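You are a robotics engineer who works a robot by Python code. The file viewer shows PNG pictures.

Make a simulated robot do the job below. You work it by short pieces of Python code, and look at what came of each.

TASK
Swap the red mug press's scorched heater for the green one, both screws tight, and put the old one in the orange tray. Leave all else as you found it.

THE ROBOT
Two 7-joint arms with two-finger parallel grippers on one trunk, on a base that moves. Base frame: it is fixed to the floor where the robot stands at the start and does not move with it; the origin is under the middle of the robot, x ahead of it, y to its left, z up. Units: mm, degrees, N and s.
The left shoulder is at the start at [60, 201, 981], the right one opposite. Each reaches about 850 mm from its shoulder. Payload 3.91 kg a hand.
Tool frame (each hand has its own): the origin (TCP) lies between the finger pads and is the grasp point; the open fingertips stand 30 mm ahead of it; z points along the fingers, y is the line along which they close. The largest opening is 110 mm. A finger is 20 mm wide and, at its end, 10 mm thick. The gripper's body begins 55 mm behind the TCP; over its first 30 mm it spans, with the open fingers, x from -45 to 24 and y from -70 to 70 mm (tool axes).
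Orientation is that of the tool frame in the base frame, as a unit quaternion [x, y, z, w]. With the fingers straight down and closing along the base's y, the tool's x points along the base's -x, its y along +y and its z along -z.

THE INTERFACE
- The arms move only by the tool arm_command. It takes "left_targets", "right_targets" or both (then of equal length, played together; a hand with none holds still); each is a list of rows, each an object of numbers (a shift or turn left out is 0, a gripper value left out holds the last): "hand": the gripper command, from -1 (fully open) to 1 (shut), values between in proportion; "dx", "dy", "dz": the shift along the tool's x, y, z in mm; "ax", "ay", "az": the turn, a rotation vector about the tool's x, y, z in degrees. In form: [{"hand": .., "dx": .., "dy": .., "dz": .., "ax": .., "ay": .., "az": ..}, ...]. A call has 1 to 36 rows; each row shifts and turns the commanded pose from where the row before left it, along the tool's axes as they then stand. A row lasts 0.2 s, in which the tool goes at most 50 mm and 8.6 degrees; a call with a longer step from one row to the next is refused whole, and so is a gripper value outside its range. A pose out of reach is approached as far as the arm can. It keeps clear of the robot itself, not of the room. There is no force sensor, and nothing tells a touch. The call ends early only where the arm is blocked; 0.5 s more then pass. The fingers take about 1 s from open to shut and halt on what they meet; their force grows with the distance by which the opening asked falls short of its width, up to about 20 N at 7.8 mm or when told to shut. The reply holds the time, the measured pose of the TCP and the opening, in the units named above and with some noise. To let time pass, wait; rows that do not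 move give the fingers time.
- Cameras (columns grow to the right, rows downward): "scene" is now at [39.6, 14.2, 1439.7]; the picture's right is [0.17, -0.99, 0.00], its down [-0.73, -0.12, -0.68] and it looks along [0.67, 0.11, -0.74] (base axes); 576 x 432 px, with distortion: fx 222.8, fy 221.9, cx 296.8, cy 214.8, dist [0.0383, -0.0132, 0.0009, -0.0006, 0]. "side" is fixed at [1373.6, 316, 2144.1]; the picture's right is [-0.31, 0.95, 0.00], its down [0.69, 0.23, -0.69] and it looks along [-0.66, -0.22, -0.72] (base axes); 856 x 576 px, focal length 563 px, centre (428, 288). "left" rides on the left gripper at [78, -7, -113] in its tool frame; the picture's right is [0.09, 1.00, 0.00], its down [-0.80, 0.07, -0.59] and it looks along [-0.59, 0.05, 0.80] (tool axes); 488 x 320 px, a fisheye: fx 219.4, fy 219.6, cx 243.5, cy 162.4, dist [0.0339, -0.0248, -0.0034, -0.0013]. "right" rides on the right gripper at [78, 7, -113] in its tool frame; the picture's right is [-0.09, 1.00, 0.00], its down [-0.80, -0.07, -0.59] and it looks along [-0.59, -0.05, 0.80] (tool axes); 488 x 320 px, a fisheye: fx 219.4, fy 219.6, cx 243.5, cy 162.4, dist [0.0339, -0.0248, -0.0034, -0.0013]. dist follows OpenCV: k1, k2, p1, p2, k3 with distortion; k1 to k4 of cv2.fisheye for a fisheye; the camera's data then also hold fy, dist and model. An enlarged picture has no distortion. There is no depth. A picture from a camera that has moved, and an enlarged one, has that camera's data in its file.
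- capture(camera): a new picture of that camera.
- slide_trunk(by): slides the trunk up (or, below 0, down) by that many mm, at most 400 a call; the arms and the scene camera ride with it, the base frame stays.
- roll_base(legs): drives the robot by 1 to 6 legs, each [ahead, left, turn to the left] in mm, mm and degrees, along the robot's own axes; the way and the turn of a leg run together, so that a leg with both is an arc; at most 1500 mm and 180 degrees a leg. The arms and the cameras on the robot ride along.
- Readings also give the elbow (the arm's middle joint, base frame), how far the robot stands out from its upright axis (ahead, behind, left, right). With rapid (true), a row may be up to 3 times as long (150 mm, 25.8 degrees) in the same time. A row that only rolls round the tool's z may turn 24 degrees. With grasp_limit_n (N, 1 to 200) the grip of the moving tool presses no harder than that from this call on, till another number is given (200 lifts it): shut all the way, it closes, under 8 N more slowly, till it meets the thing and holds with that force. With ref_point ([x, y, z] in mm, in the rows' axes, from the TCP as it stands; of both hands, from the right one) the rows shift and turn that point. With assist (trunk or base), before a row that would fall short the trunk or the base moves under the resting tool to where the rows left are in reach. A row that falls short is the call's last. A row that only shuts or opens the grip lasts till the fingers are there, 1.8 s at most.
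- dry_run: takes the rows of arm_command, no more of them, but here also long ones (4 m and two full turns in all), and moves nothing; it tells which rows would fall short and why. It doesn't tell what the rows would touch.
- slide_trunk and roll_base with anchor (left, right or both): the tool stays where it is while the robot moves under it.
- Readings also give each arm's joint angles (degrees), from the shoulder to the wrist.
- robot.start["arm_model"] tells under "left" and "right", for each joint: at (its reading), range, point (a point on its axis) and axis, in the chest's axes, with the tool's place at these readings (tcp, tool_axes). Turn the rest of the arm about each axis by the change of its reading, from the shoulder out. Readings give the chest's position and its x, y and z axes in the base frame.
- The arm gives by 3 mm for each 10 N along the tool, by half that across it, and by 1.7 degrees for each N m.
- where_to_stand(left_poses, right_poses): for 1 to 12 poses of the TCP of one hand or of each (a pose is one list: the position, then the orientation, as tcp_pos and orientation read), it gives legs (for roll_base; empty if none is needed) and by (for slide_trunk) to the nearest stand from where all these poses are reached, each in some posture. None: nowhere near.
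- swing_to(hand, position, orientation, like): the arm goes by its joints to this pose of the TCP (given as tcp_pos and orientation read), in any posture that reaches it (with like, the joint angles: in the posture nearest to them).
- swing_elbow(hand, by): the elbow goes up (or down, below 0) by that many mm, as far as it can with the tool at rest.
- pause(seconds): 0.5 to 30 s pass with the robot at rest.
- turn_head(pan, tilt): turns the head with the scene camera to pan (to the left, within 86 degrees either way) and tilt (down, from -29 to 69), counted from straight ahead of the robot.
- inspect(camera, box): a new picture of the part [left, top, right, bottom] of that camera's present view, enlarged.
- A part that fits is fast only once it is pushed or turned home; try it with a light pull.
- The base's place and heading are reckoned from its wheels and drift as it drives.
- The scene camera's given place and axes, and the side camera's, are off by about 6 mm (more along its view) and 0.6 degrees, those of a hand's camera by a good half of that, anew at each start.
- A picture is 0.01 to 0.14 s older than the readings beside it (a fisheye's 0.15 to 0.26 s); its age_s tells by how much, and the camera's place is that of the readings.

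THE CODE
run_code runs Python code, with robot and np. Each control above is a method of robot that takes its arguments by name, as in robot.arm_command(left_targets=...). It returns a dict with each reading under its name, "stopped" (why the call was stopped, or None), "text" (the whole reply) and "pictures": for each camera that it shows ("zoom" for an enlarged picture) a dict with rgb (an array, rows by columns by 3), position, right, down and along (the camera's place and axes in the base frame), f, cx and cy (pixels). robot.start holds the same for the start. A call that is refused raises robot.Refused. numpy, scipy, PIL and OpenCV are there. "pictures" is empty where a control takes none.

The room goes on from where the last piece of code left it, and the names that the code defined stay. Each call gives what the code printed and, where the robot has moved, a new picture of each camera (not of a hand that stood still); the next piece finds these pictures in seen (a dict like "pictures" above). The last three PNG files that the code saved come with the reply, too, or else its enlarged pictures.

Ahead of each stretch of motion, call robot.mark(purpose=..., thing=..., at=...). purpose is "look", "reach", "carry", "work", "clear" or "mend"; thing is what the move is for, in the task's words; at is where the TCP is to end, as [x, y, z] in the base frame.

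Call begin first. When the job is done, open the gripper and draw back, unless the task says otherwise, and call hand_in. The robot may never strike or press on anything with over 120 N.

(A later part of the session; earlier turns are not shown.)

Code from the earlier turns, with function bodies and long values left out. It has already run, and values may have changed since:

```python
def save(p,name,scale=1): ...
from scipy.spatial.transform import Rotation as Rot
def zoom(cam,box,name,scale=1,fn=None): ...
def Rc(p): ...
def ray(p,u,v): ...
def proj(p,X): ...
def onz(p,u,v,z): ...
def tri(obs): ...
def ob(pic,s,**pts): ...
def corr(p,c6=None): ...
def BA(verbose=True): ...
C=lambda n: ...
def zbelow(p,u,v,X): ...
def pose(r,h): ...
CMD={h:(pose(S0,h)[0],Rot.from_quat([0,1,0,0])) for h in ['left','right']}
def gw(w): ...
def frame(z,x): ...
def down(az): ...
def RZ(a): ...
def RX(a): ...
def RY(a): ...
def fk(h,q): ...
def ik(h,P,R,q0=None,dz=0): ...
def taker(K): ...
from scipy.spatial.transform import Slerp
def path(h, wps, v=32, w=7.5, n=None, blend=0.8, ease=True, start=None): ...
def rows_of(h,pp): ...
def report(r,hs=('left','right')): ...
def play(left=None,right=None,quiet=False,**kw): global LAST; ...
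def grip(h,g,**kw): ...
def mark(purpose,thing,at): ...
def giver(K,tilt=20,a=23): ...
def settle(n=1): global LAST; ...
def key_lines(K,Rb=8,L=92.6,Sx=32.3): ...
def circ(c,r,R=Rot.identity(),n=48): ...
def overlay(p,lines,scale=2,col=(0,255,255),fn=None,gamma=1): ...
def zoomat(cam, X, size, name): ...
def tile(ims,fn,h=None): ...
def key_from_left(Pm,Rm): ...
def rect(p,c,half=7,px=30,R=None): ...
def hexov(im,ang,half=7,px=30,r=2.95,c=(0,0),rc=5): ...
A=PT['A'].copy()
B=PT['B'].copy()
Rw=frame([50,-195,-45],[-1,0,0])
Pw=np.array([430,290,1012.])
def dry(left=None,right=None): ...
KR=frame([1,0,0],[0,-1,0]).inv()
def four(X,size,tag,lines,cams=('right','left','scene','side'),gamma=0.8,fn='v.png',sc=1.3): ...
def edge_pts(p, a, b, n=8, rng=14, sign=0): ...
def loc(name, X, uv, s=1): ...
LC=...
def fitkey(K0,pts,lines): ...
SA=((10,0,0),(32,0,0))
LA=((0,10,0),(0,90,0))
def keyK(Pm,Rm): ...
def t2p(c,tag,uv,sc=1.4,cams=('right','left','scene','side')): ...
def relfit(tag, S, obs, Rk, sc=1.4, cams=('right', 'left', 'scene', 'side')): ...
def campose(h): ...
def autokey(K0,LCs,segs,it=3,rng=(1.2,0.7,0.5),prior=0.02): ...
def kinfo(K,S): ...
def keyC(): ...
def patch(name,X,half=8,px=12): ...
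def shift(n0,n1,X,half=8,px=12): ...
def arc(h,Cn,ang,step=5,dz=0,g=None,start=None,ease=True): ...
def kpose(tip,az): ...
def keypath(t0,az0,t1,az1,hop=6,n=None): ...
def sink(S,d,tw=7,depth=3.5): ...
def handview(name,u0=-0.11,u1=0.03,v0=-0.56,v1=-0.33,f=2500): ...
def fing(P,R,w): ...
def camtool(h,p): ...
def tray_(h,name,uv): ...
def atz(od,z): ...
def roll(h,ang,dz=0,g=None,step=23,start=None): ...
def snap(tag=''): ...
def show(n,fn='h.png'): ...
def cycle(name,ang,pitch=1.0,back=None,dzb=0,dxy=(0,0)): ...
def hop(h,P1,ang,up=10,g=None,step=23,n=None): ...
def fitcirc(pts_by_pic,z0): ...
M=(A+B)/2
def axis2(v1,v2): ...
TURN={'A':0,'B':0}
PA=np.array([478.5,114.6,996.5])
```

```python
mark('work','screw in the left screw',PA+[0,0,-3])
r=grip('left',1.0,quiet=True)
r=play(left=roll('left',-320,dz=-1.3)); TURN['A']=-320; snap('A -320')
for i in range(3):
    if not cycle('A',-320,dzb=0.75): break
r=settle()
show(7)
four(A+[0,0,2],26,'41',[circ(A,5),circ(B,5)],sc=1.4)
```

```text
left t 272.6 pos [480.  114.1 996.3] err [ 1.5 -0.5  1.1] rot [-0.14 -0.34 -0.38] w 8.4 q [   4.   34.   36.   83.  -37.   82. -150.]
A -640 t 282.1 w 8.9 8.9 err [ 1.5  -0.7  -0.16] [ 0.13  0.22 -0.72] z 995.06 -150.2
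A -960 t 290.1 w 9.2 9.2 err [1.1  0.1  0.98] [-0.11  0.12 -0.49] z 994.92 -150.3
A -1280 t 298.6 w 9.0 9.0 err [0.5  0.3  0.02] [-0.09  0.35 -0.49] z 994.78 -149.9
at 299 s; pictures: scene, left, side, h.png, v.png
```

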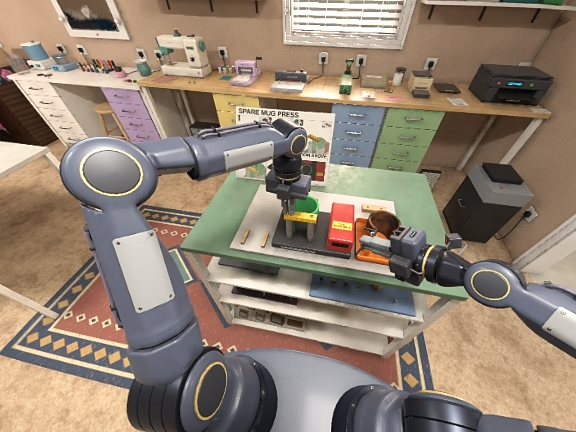

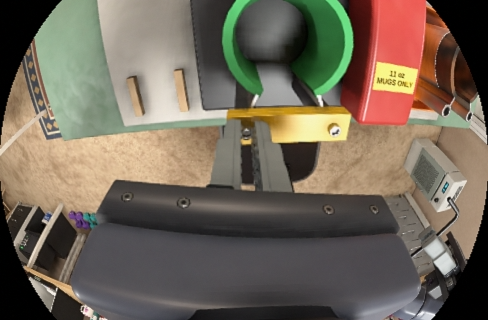

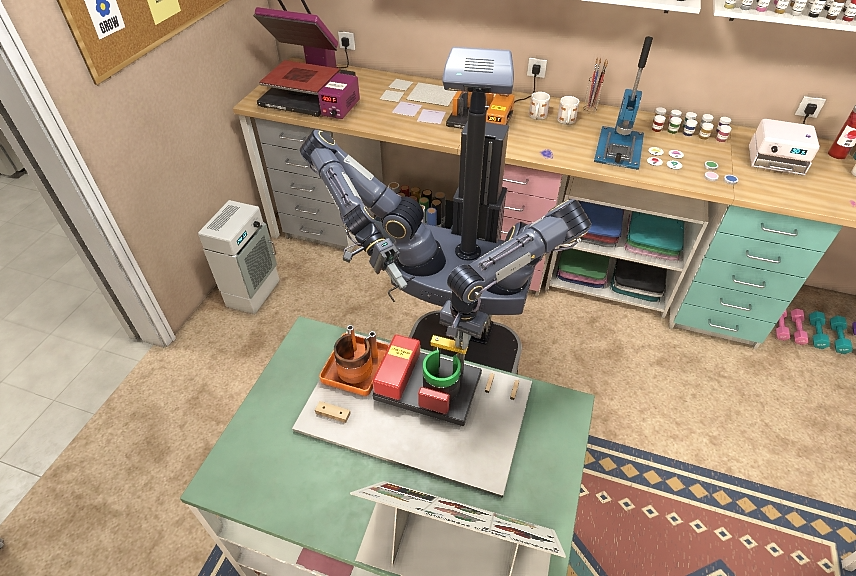

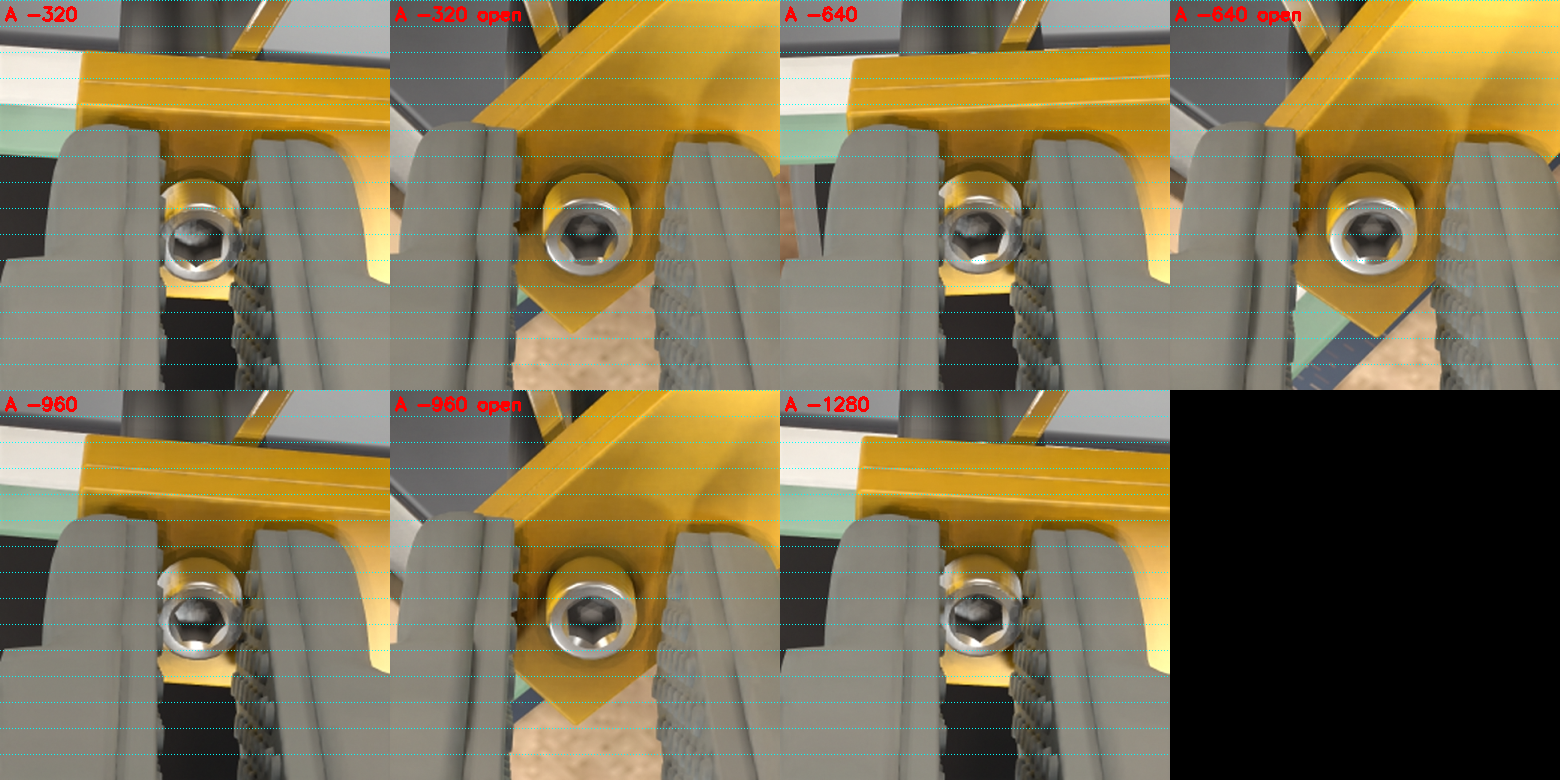

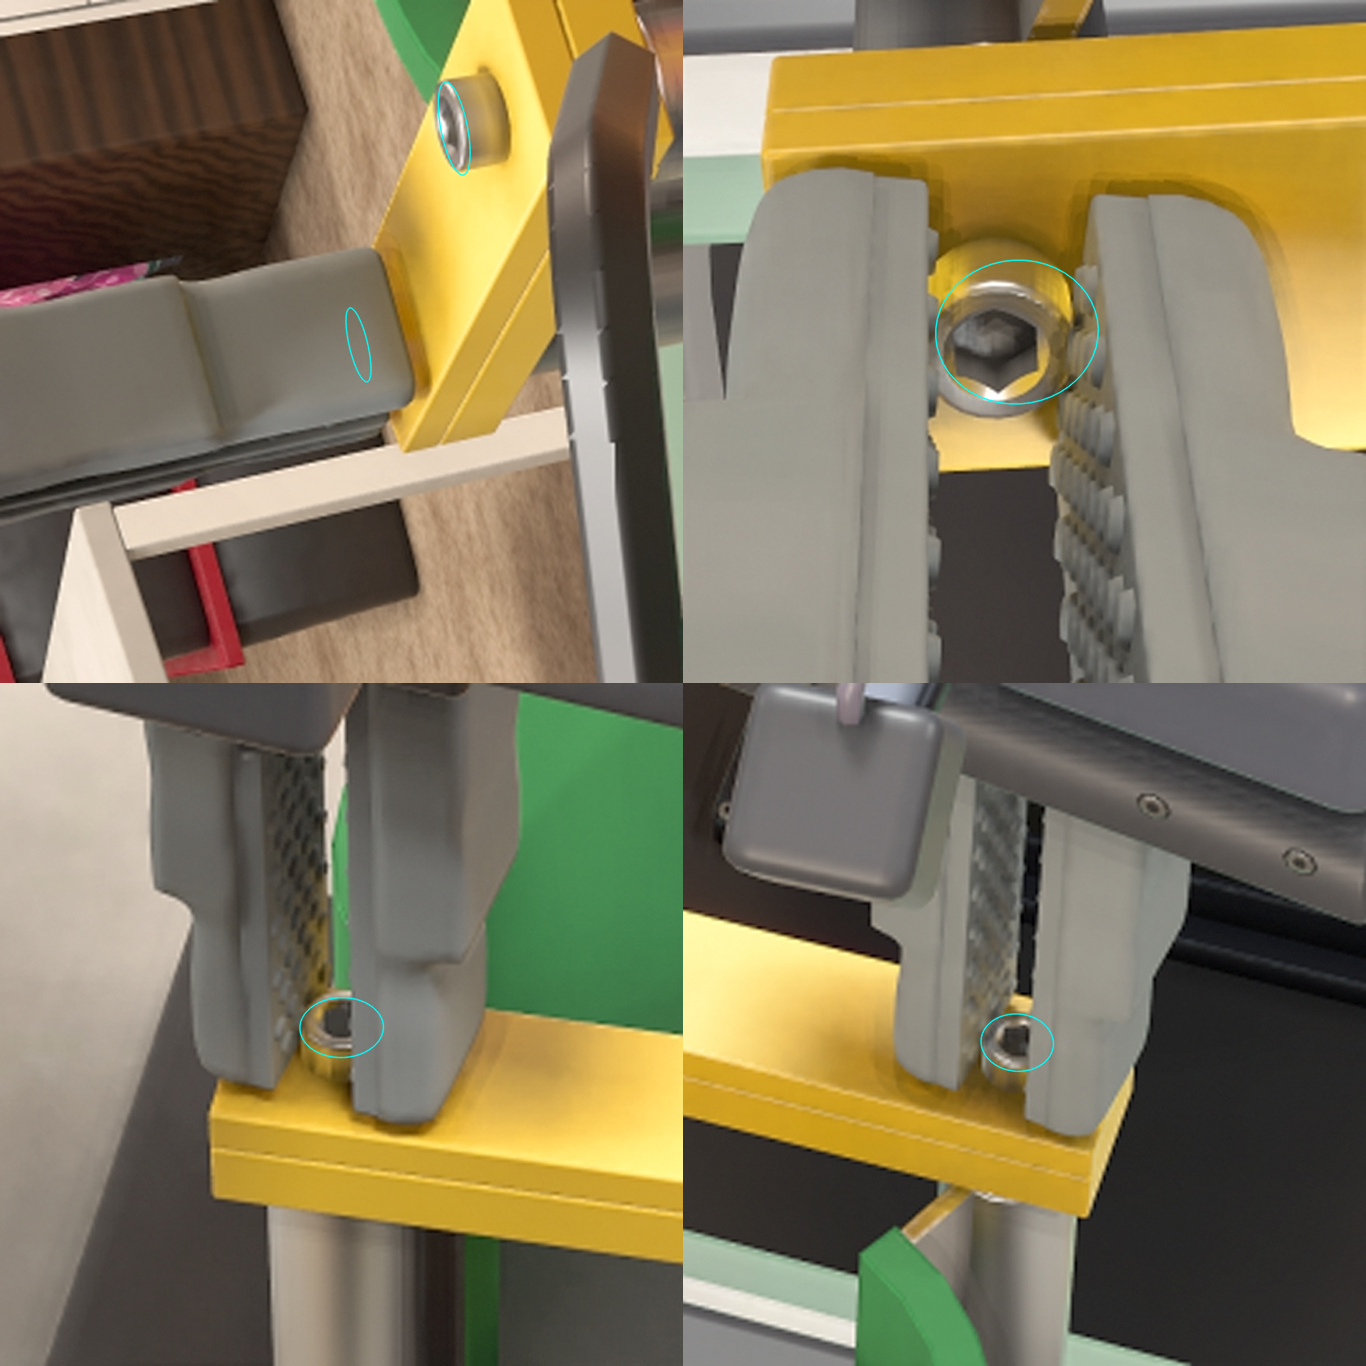

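```python
cycle('A',-320,pitch=0.6,dzb=0.1)
r=settle(); snap('A settled')
show(3)
four(A+[0,0,2],26,'42',[circ(A,5),circ(B,5)],sc=1.4)
zoomat('left',B,24,'lB2'); zoomat('left',A,24,'lA2')
tile([hexov(rect('lA2',A,7,40),0,7,40),hexov(rect('lB2',B,7,40),0,7,40)],'a.png')
```

```text
A -1600 t 307.4 w 9.1 8.0 err [ 1.9  -0.4   1.35] [-0.11  0.12 -0.26] z 994.35 -149.5
at 308 s; pictures: scene, side, h.png, v.png, a.png
```

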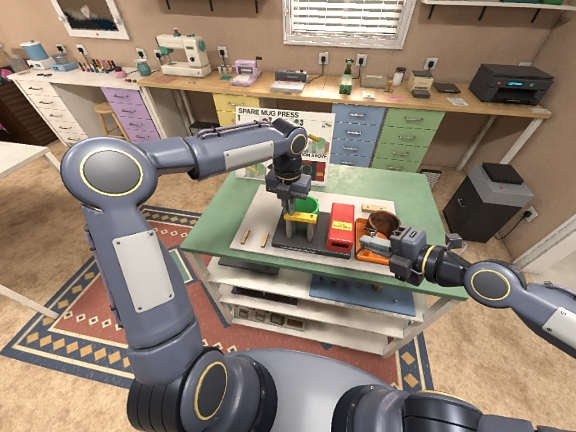

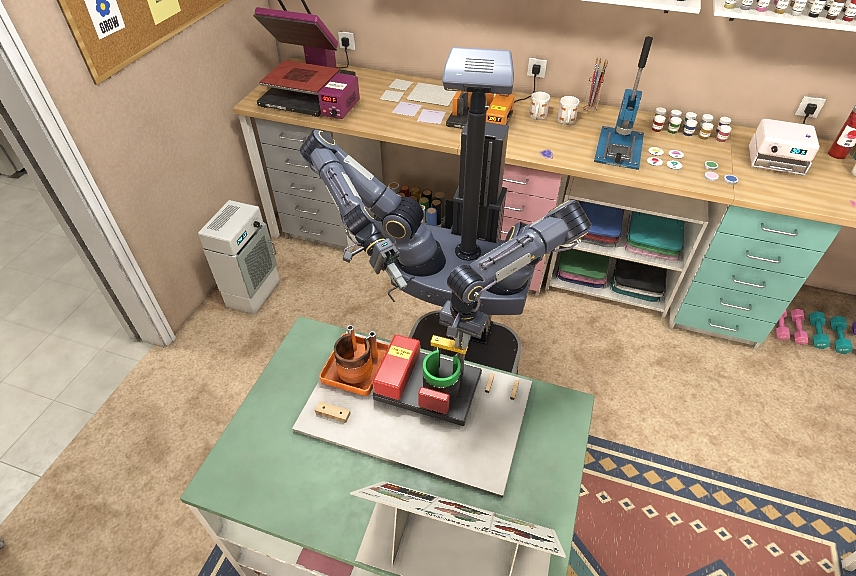

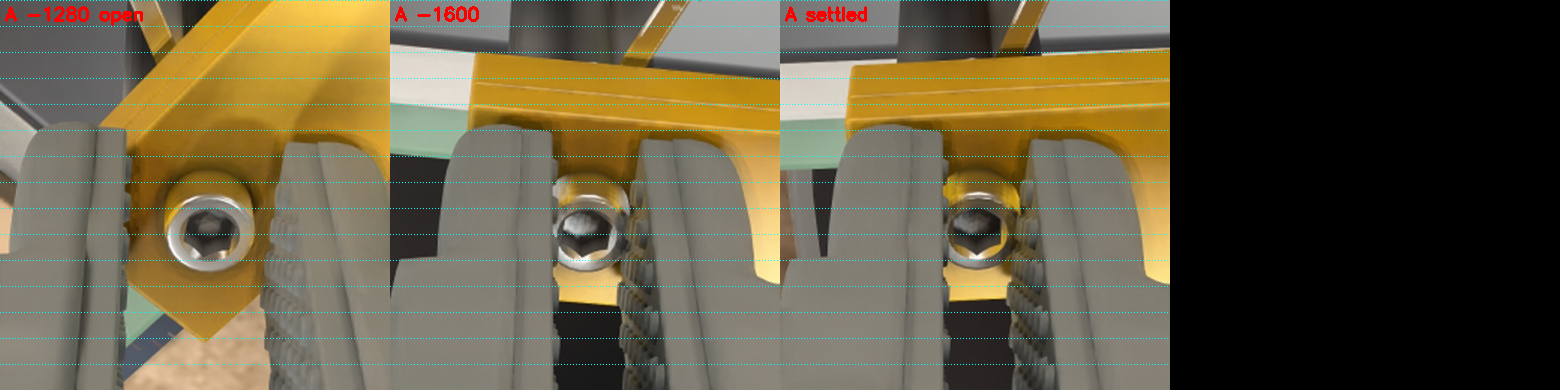

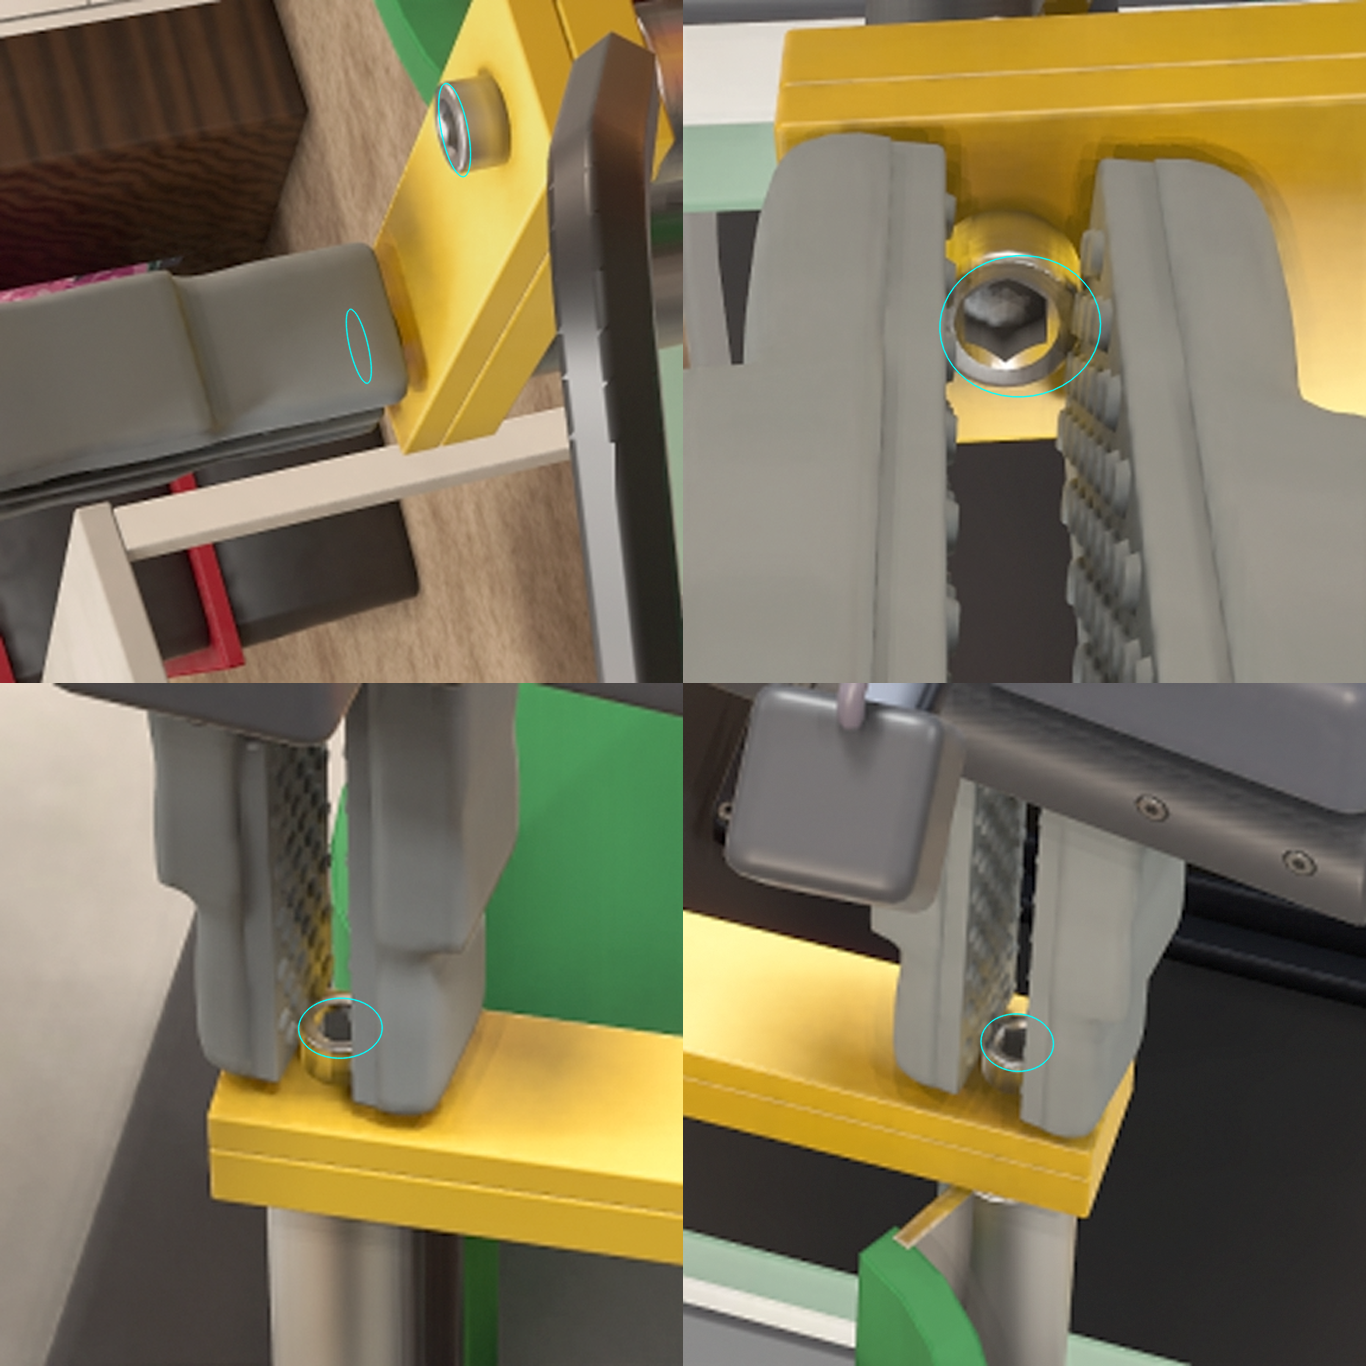

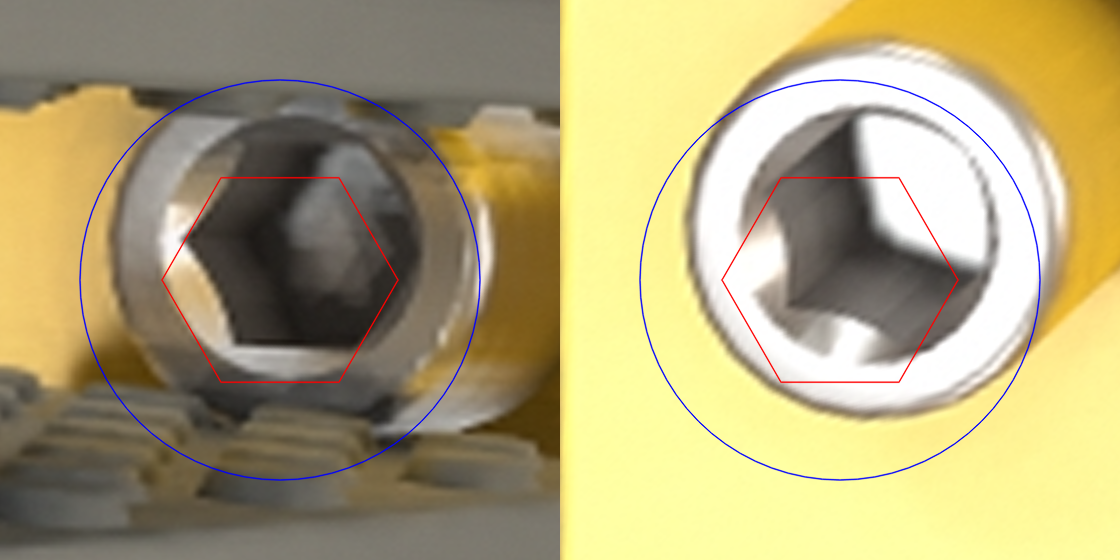

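```python
P0,R0=CMD['left']
mark('clear','left screw',Pw)
r=grip('left',gw(20),quiet=True)
Rmid=Slerp([0,1],Rot.concatenate([down(100),Rw]))(0.15)
pl=path('left',[(P0+[0,0,22],RZ(18)*R0,gw(22),11),(P0+[-12,95,50],Rmid,gw(24),20),(Pw,Rw,gw(24),20)],w=12,blend=0.6)
TIPc=np.array([47.5,-2.2,52.6])
Pk,Rk=kpose(A+[0,0,7],359)
P1,R1=CMD['right']
pr=[(P1,R1,1.)]*9+path('right',[(Pk+[-8,-25,22],Rk,1,20),(Pk+[0,0,6],Rk,1,12),(Pk,Rk,1,6)],w=6.5,blend=0.6)
print(len(pl),len(pr))
if dry(pl,pr):
    mark('carry','hex key to the left screw',Pk)
    r=play(pl,pr,rapid=True); r=settle(); report(r)
    four(A+[0,0,4],26,'43',[],sc=1.4)
```

```text
21 26
every row is in reach
left t 315.0 pos [ 433.3  289.4 1012.3] err [ 3.3 -0.6  0.3] rot [-0.01  0.23 -0.19] w 23.7 q [ 40.  23.   6.  95.  52.  88. -41.]
right t 315.0 pos [ 434.1  114.5 1026. ] err [ 3.2  -1.57  0.52] rot [ 0.19 -0.23  0.18] w 3.9 q [ -25.   55.   45.   62.  -47.   96. -113.]
left t 315.5 pos [ 433.3  289.6 1012.4] err [ 3.3 -0.4  0.4] rot [-0.01  0.23 -0.19] w 23.7 q [ 40.  23.   6.  95.  52.  88. -41.]
right t 315.5 pos [ 434.1  114.7 1025.9] err [ 3.2  -1.37  0.42] rot [ 0.08 -0.12  0.06] w 3.9 q [ -25.   55.   45.   62.  -47.   96. -113.]
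at 315 s; pictures: scene, right, left, side, v.png
```

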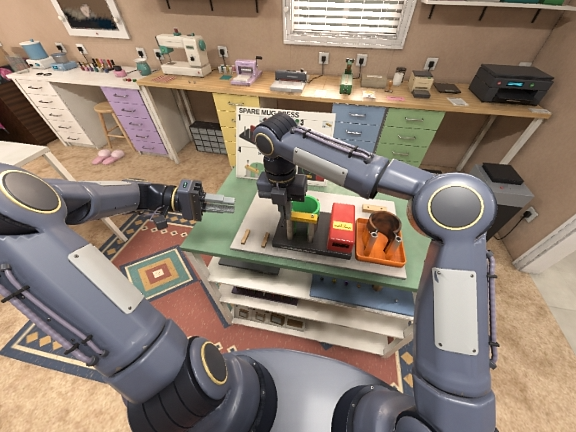

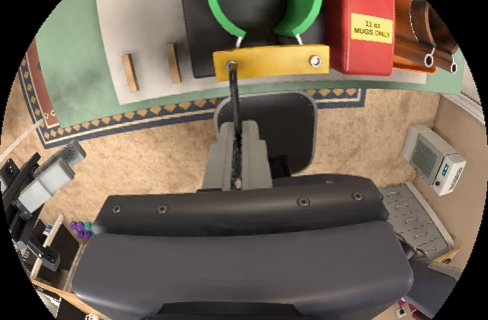

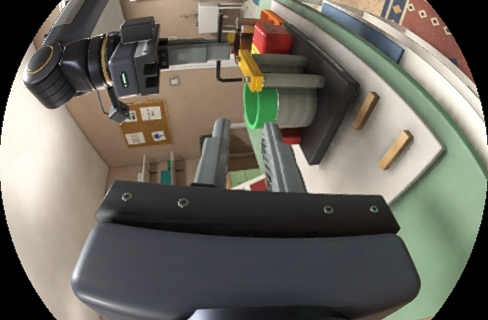

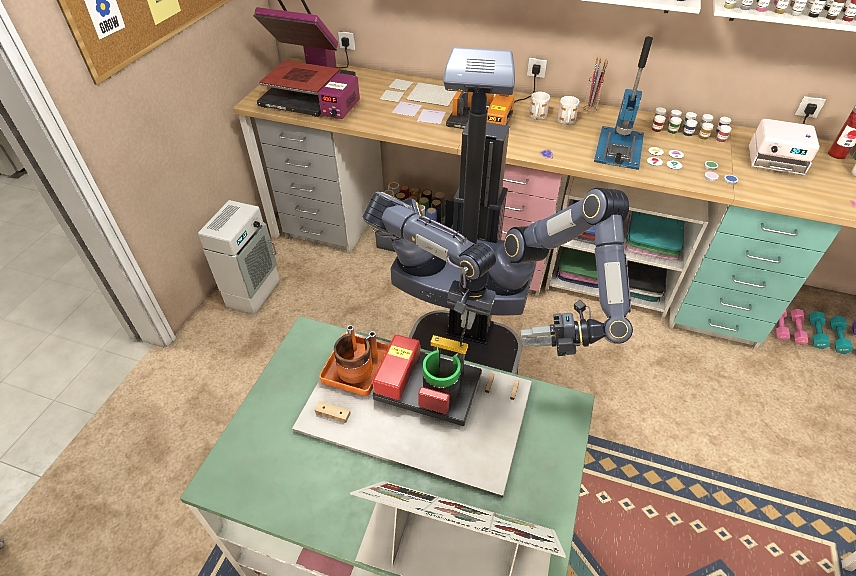

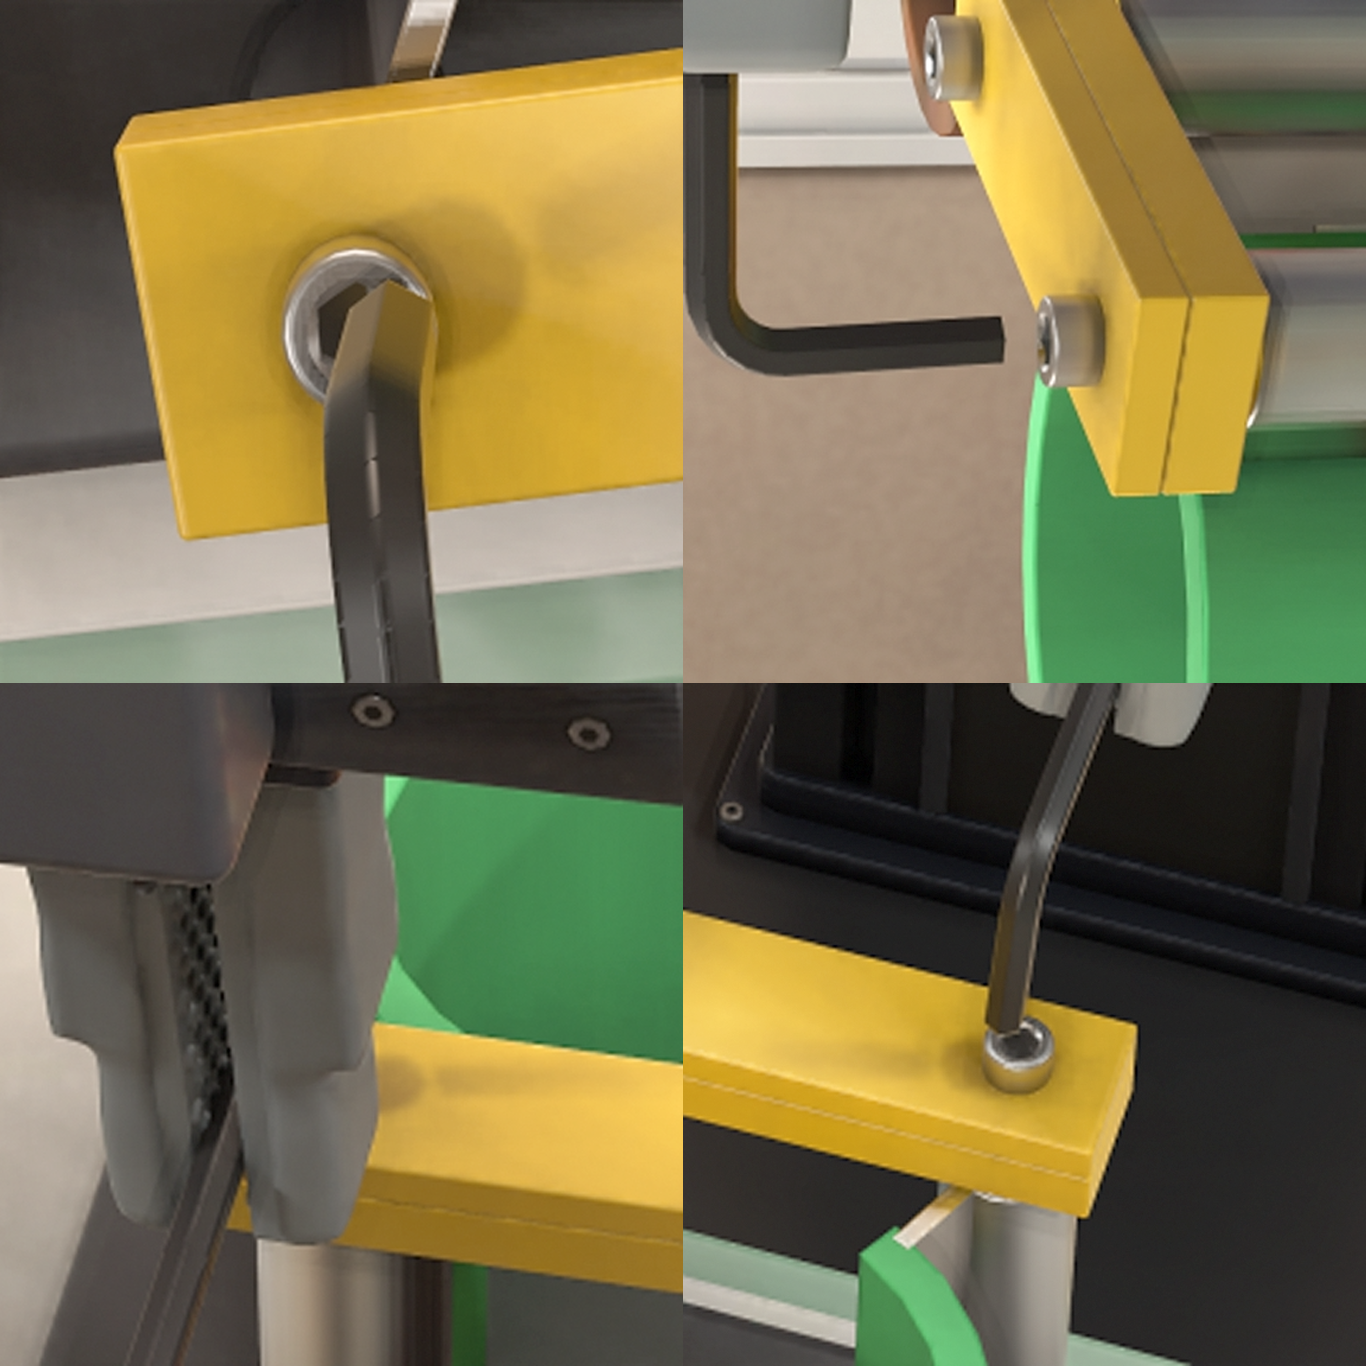

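```python
def refit(tag,S,su,pts,lines):
    global LC
    LC={c:(loc(c+tag,S,t2p(c,tag,uv)),1) for c,uv in su.items()}
    K=fitkey(keyC(),[(c,X,t2p(c,tag,uv)) for c,X,uv in pts],[(c,L,t2p(c,tag,uv)) for c,L,uv in lines]); tip=kinfo(K,S)
    P,R=CMD['right']; print('TIPc',R.inv().apply(tip-P),'KT',np.degrees((R.inv()*K[1]*KR.inv()).as_rotvec())); return K,tip
K,tip=refit('43',A,{'right':(358,328),'left':(1047,342),'side':(1018,1041)},
  [('right',(32.3,-2.887,0),(390,280)),('left',(32.3,0,0),(1003,339)),('side',(32.3,0,0),(1003,1021))],
  [('left',SA,(790,351.5)),('left',SA,(900,345)),('side',SA,(1019,910)),('right',LA,(391,680)),('left',LA,(711,80)),('left',LA,(711,270)),('side',LA,(1095,700)),('side',LA,(1052,810))])
tile([overlay(LC[c][0],key_lines(K),1.2*488/LC[c][0]['rgb'].shape[0],gamma=0.7) for c in LC],'a.png')
```

```text
res [-0.19 -0.12 -0.35 -0.19  0.11 -0.43 -0.31 -0.06 -0.16 -0.06 -0.08 -0.55 -0.03  0.22 -0.05  0.04 -0.02]
tip-screw [ 0.51 -2.1   4.94] lean [-2.07 -2.67] az 357.8
TIPc [48.01 -0.23 54.78] KT [ 0.42 -3.3   0.89]
at 315 s; pictures: none, as the robot has not moved
```

```python
tile([overlay(LC[c][0],key_lines(K),1.5*488/LC[c][0]['rgb'].shape[0],gamma=0.7) for c in ['right','left']],'a.png')
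overlay(LC['side'][0],key_lines(K),1.3,gamma=0.6,fn='b.png'); print(K[1].apply([0,1,0]))
```

```text
[-1.    0.04  0.03]
at 315 s; pictures: a.png, b.png
```

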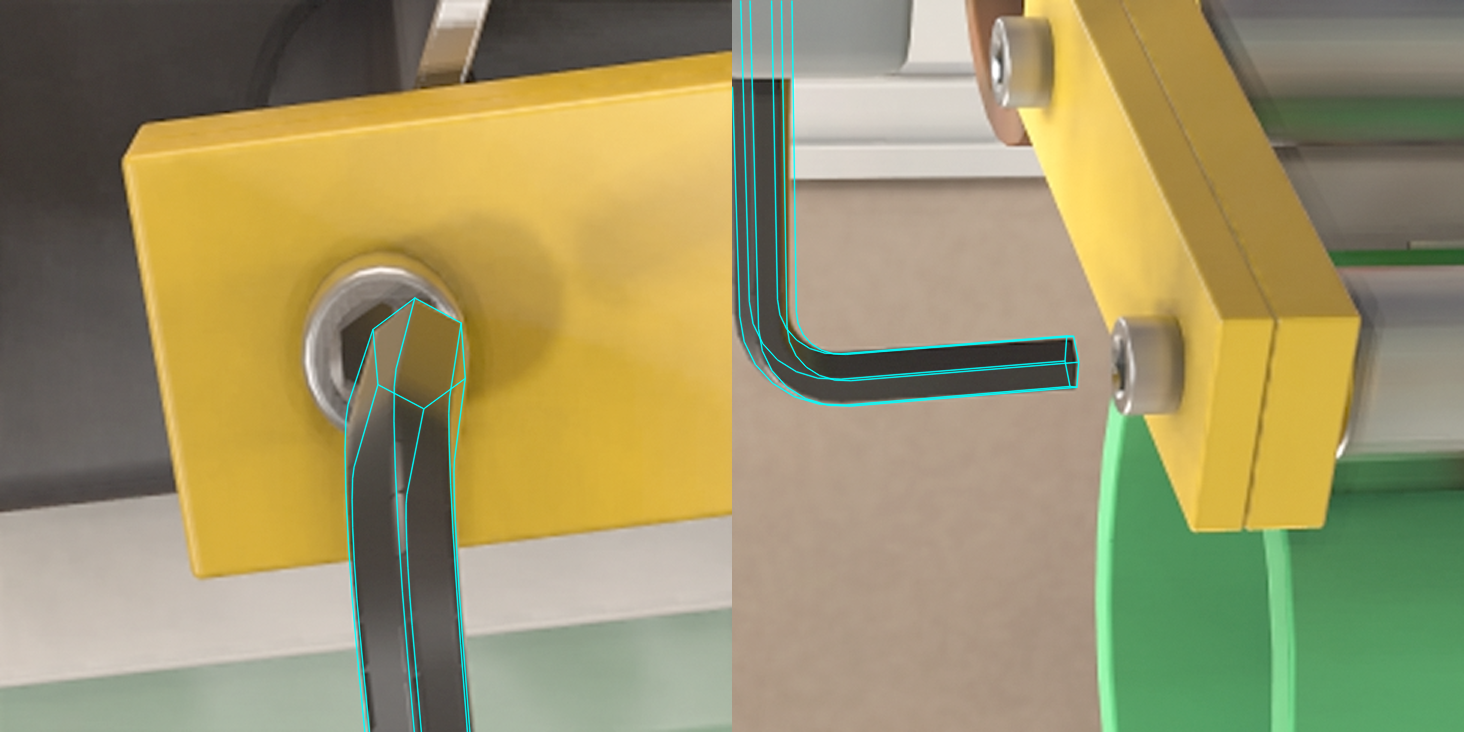

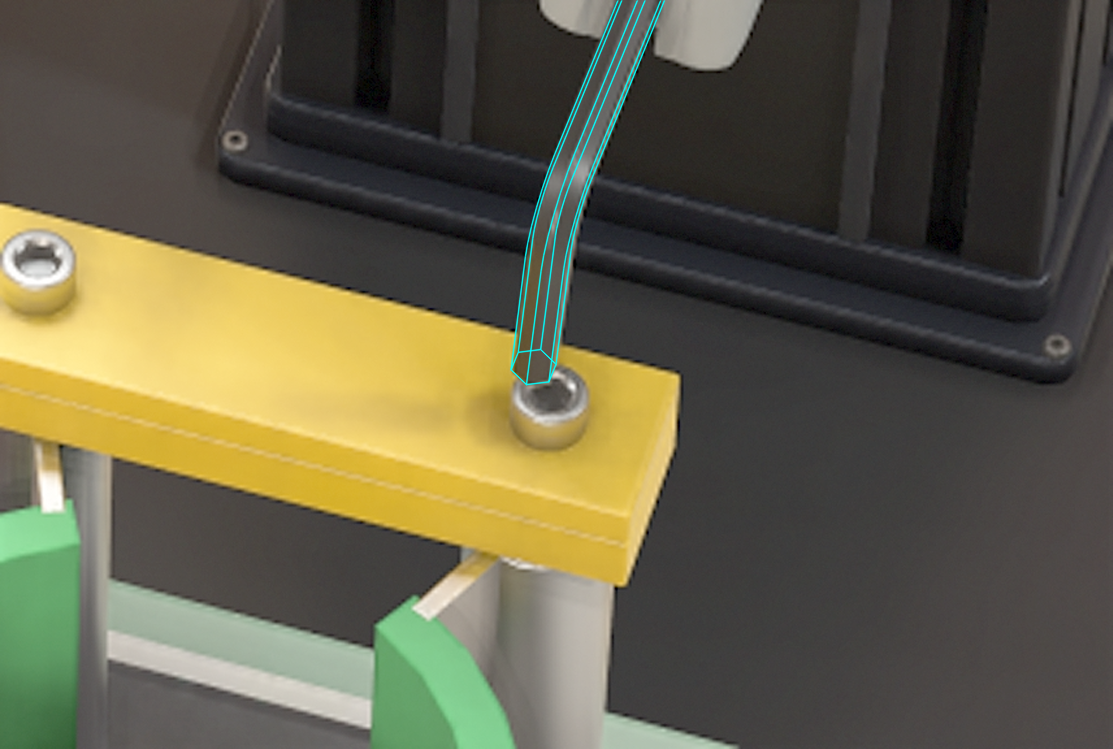

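```python
KT=Rot.from_rotvec(np.radians([0.42,-3.0,0.5])); TIPc=np.array([48.0,-0.23,54.8])
Pk,Rk=kpose(A+[0,0,2.0],360.5)
mark('carry','hex key into the left screw',Pk)
r=play(right=path('right',[(Pk,Rk,1)],n=4)); r=settle(); report(r,['right'])
four(A+[0,0,4],26,'44',[],sc=1.4)
```

```text
right t 316.7 pos [ 431.9  112.1 1020.1] err [ 3.15 -1.57 -1.04] rot [-0.05 -0.09  0.03] w 3.9 q [ -22.   53.   46.   67.  -47.   92. -114.]
right t 317.2 pos [ 431.9  112.  1020.2] err [ 3.15 -1.67 -0.94] rot [-0.16 -0.09 -0.09] w 3.9 q [ -22.   53.   46.   67.  -47.   92. -114.]
at 317 s; pictures: scene, right, side, v.png
```

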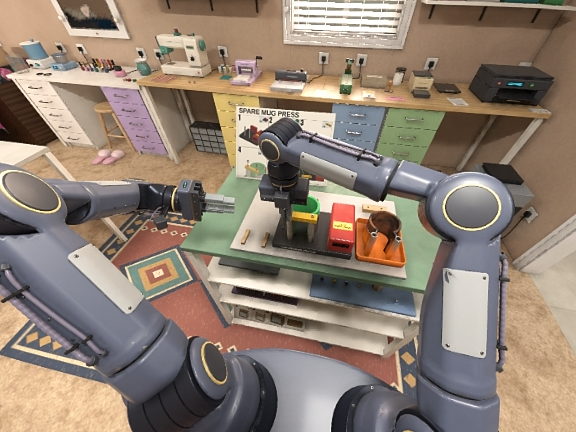

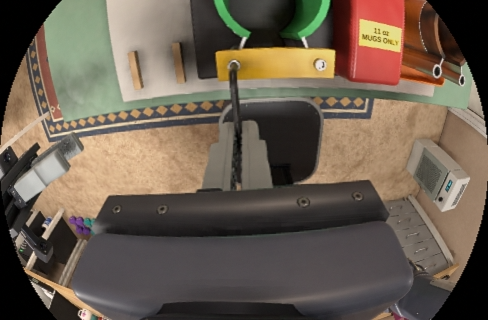

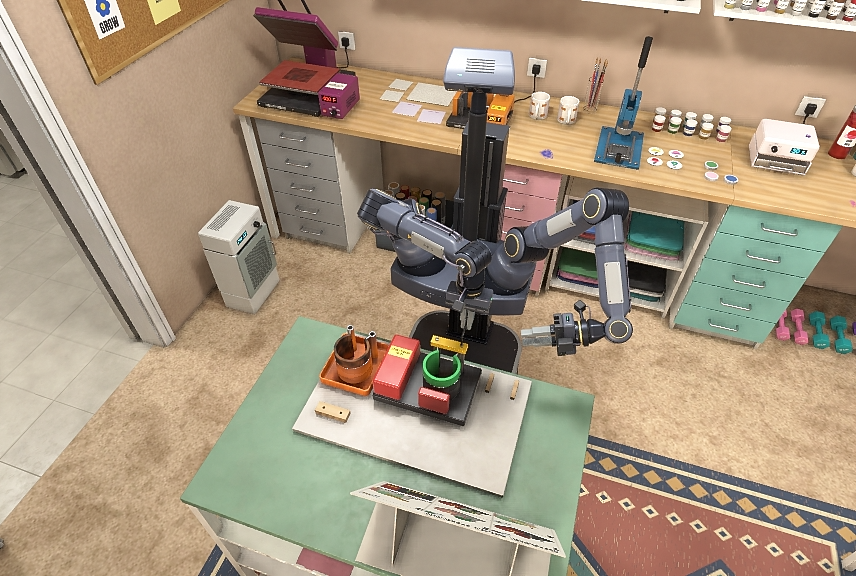

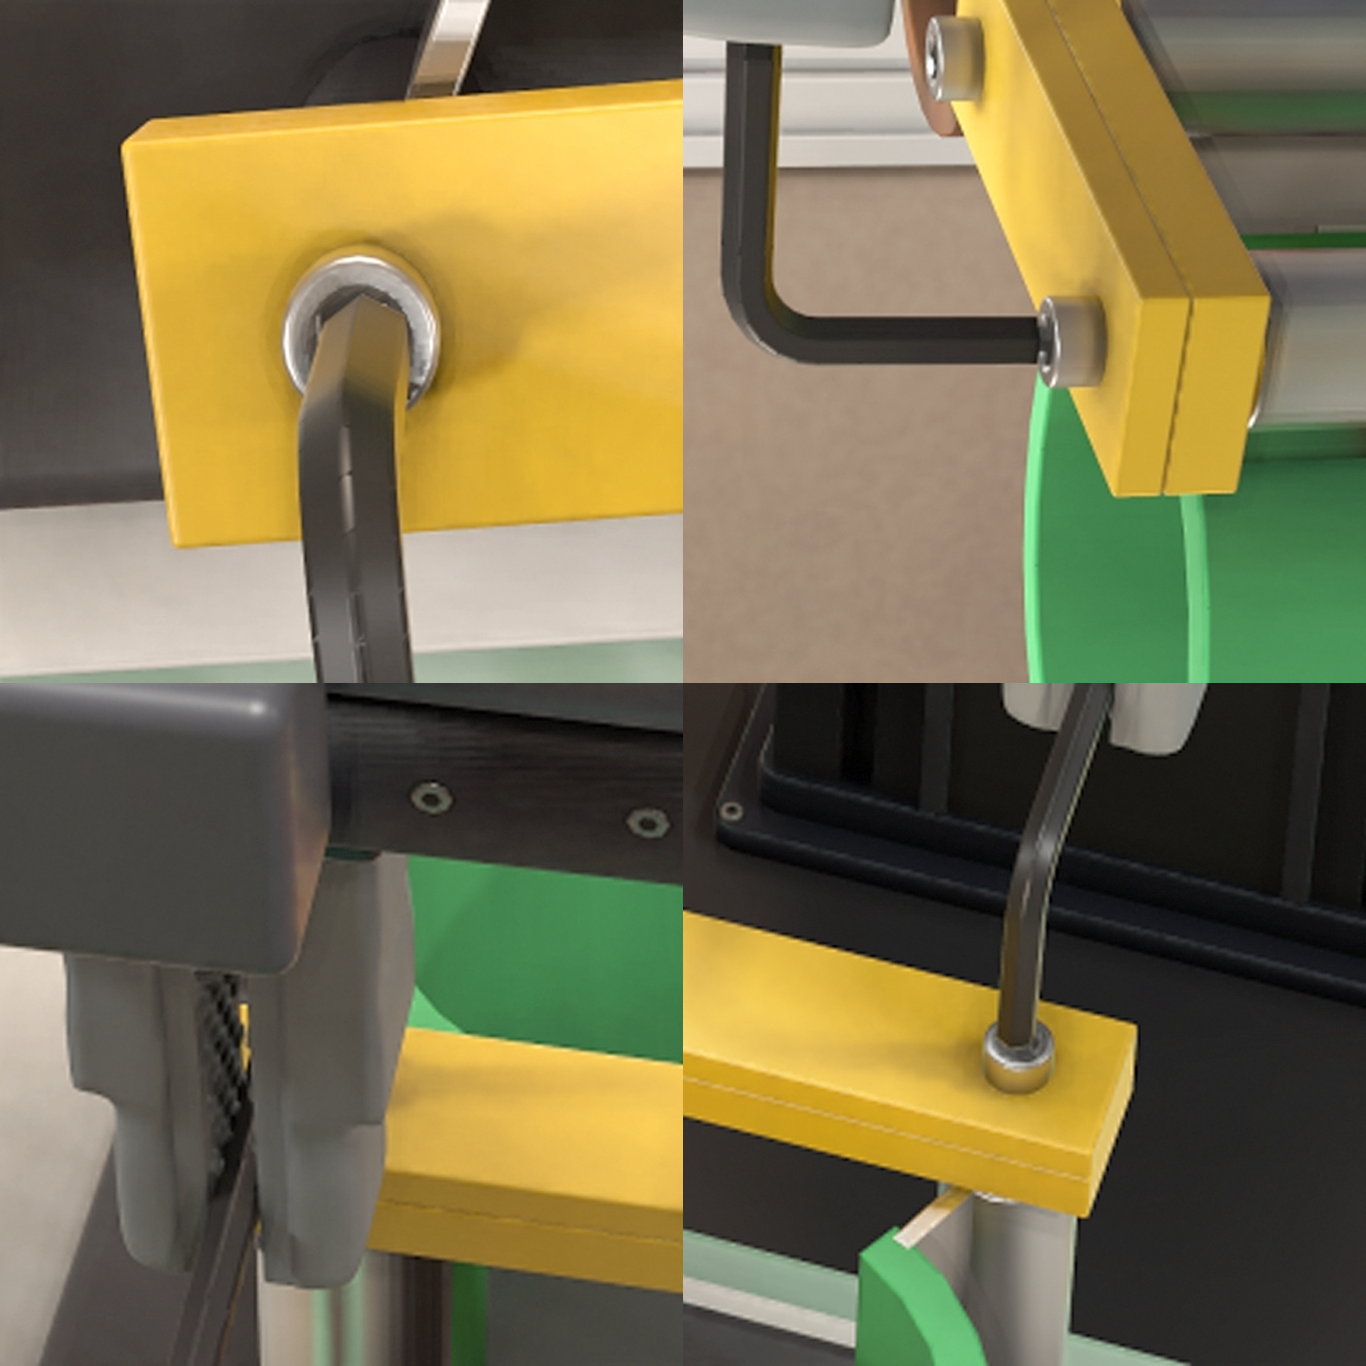

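```python
P0,R0=CMD['right']
d=relfit('44',A,{'right':((362,337),(363,293),(0,-2.887,0)),'left':((1047,342),(1039,340),(0,0,0)),'side':((1018,1041),(1016,1036),(0,0,0))},(R0*KT*KR))
pp=sink(A,d,tw=-6,depth=3.6)
mark('work','hex key into the left screw',pp[-1][0])
r=play(right=pp); r=settle(); report(r,['right'])
four(A+[0,0,4],26,'45',[],sc=1.4)
```

```text
tip-screw [-0.21 -0.31  0.88] res [0.14 0.11 0.11]
right t 319.1 pos [ 431.2  118.4 1015.7] err [ 2.01 -0.87 -0.96] rot [ 0.1  -0.12 -0.04] w 3.9 q [ -24.   54.   45.   66.  -47.   91. -108.]
right t 319.6 pos [ 431.1  118.4 1015.7] err [ 1.91 -0.87 -0.96] rot [-0.01 -0.12 -0.16] w 3.9 q [ -24.   54.   45.   66.  -47.   91. -108.]
at 320 s; pictures: scene, right, side, v.png
```

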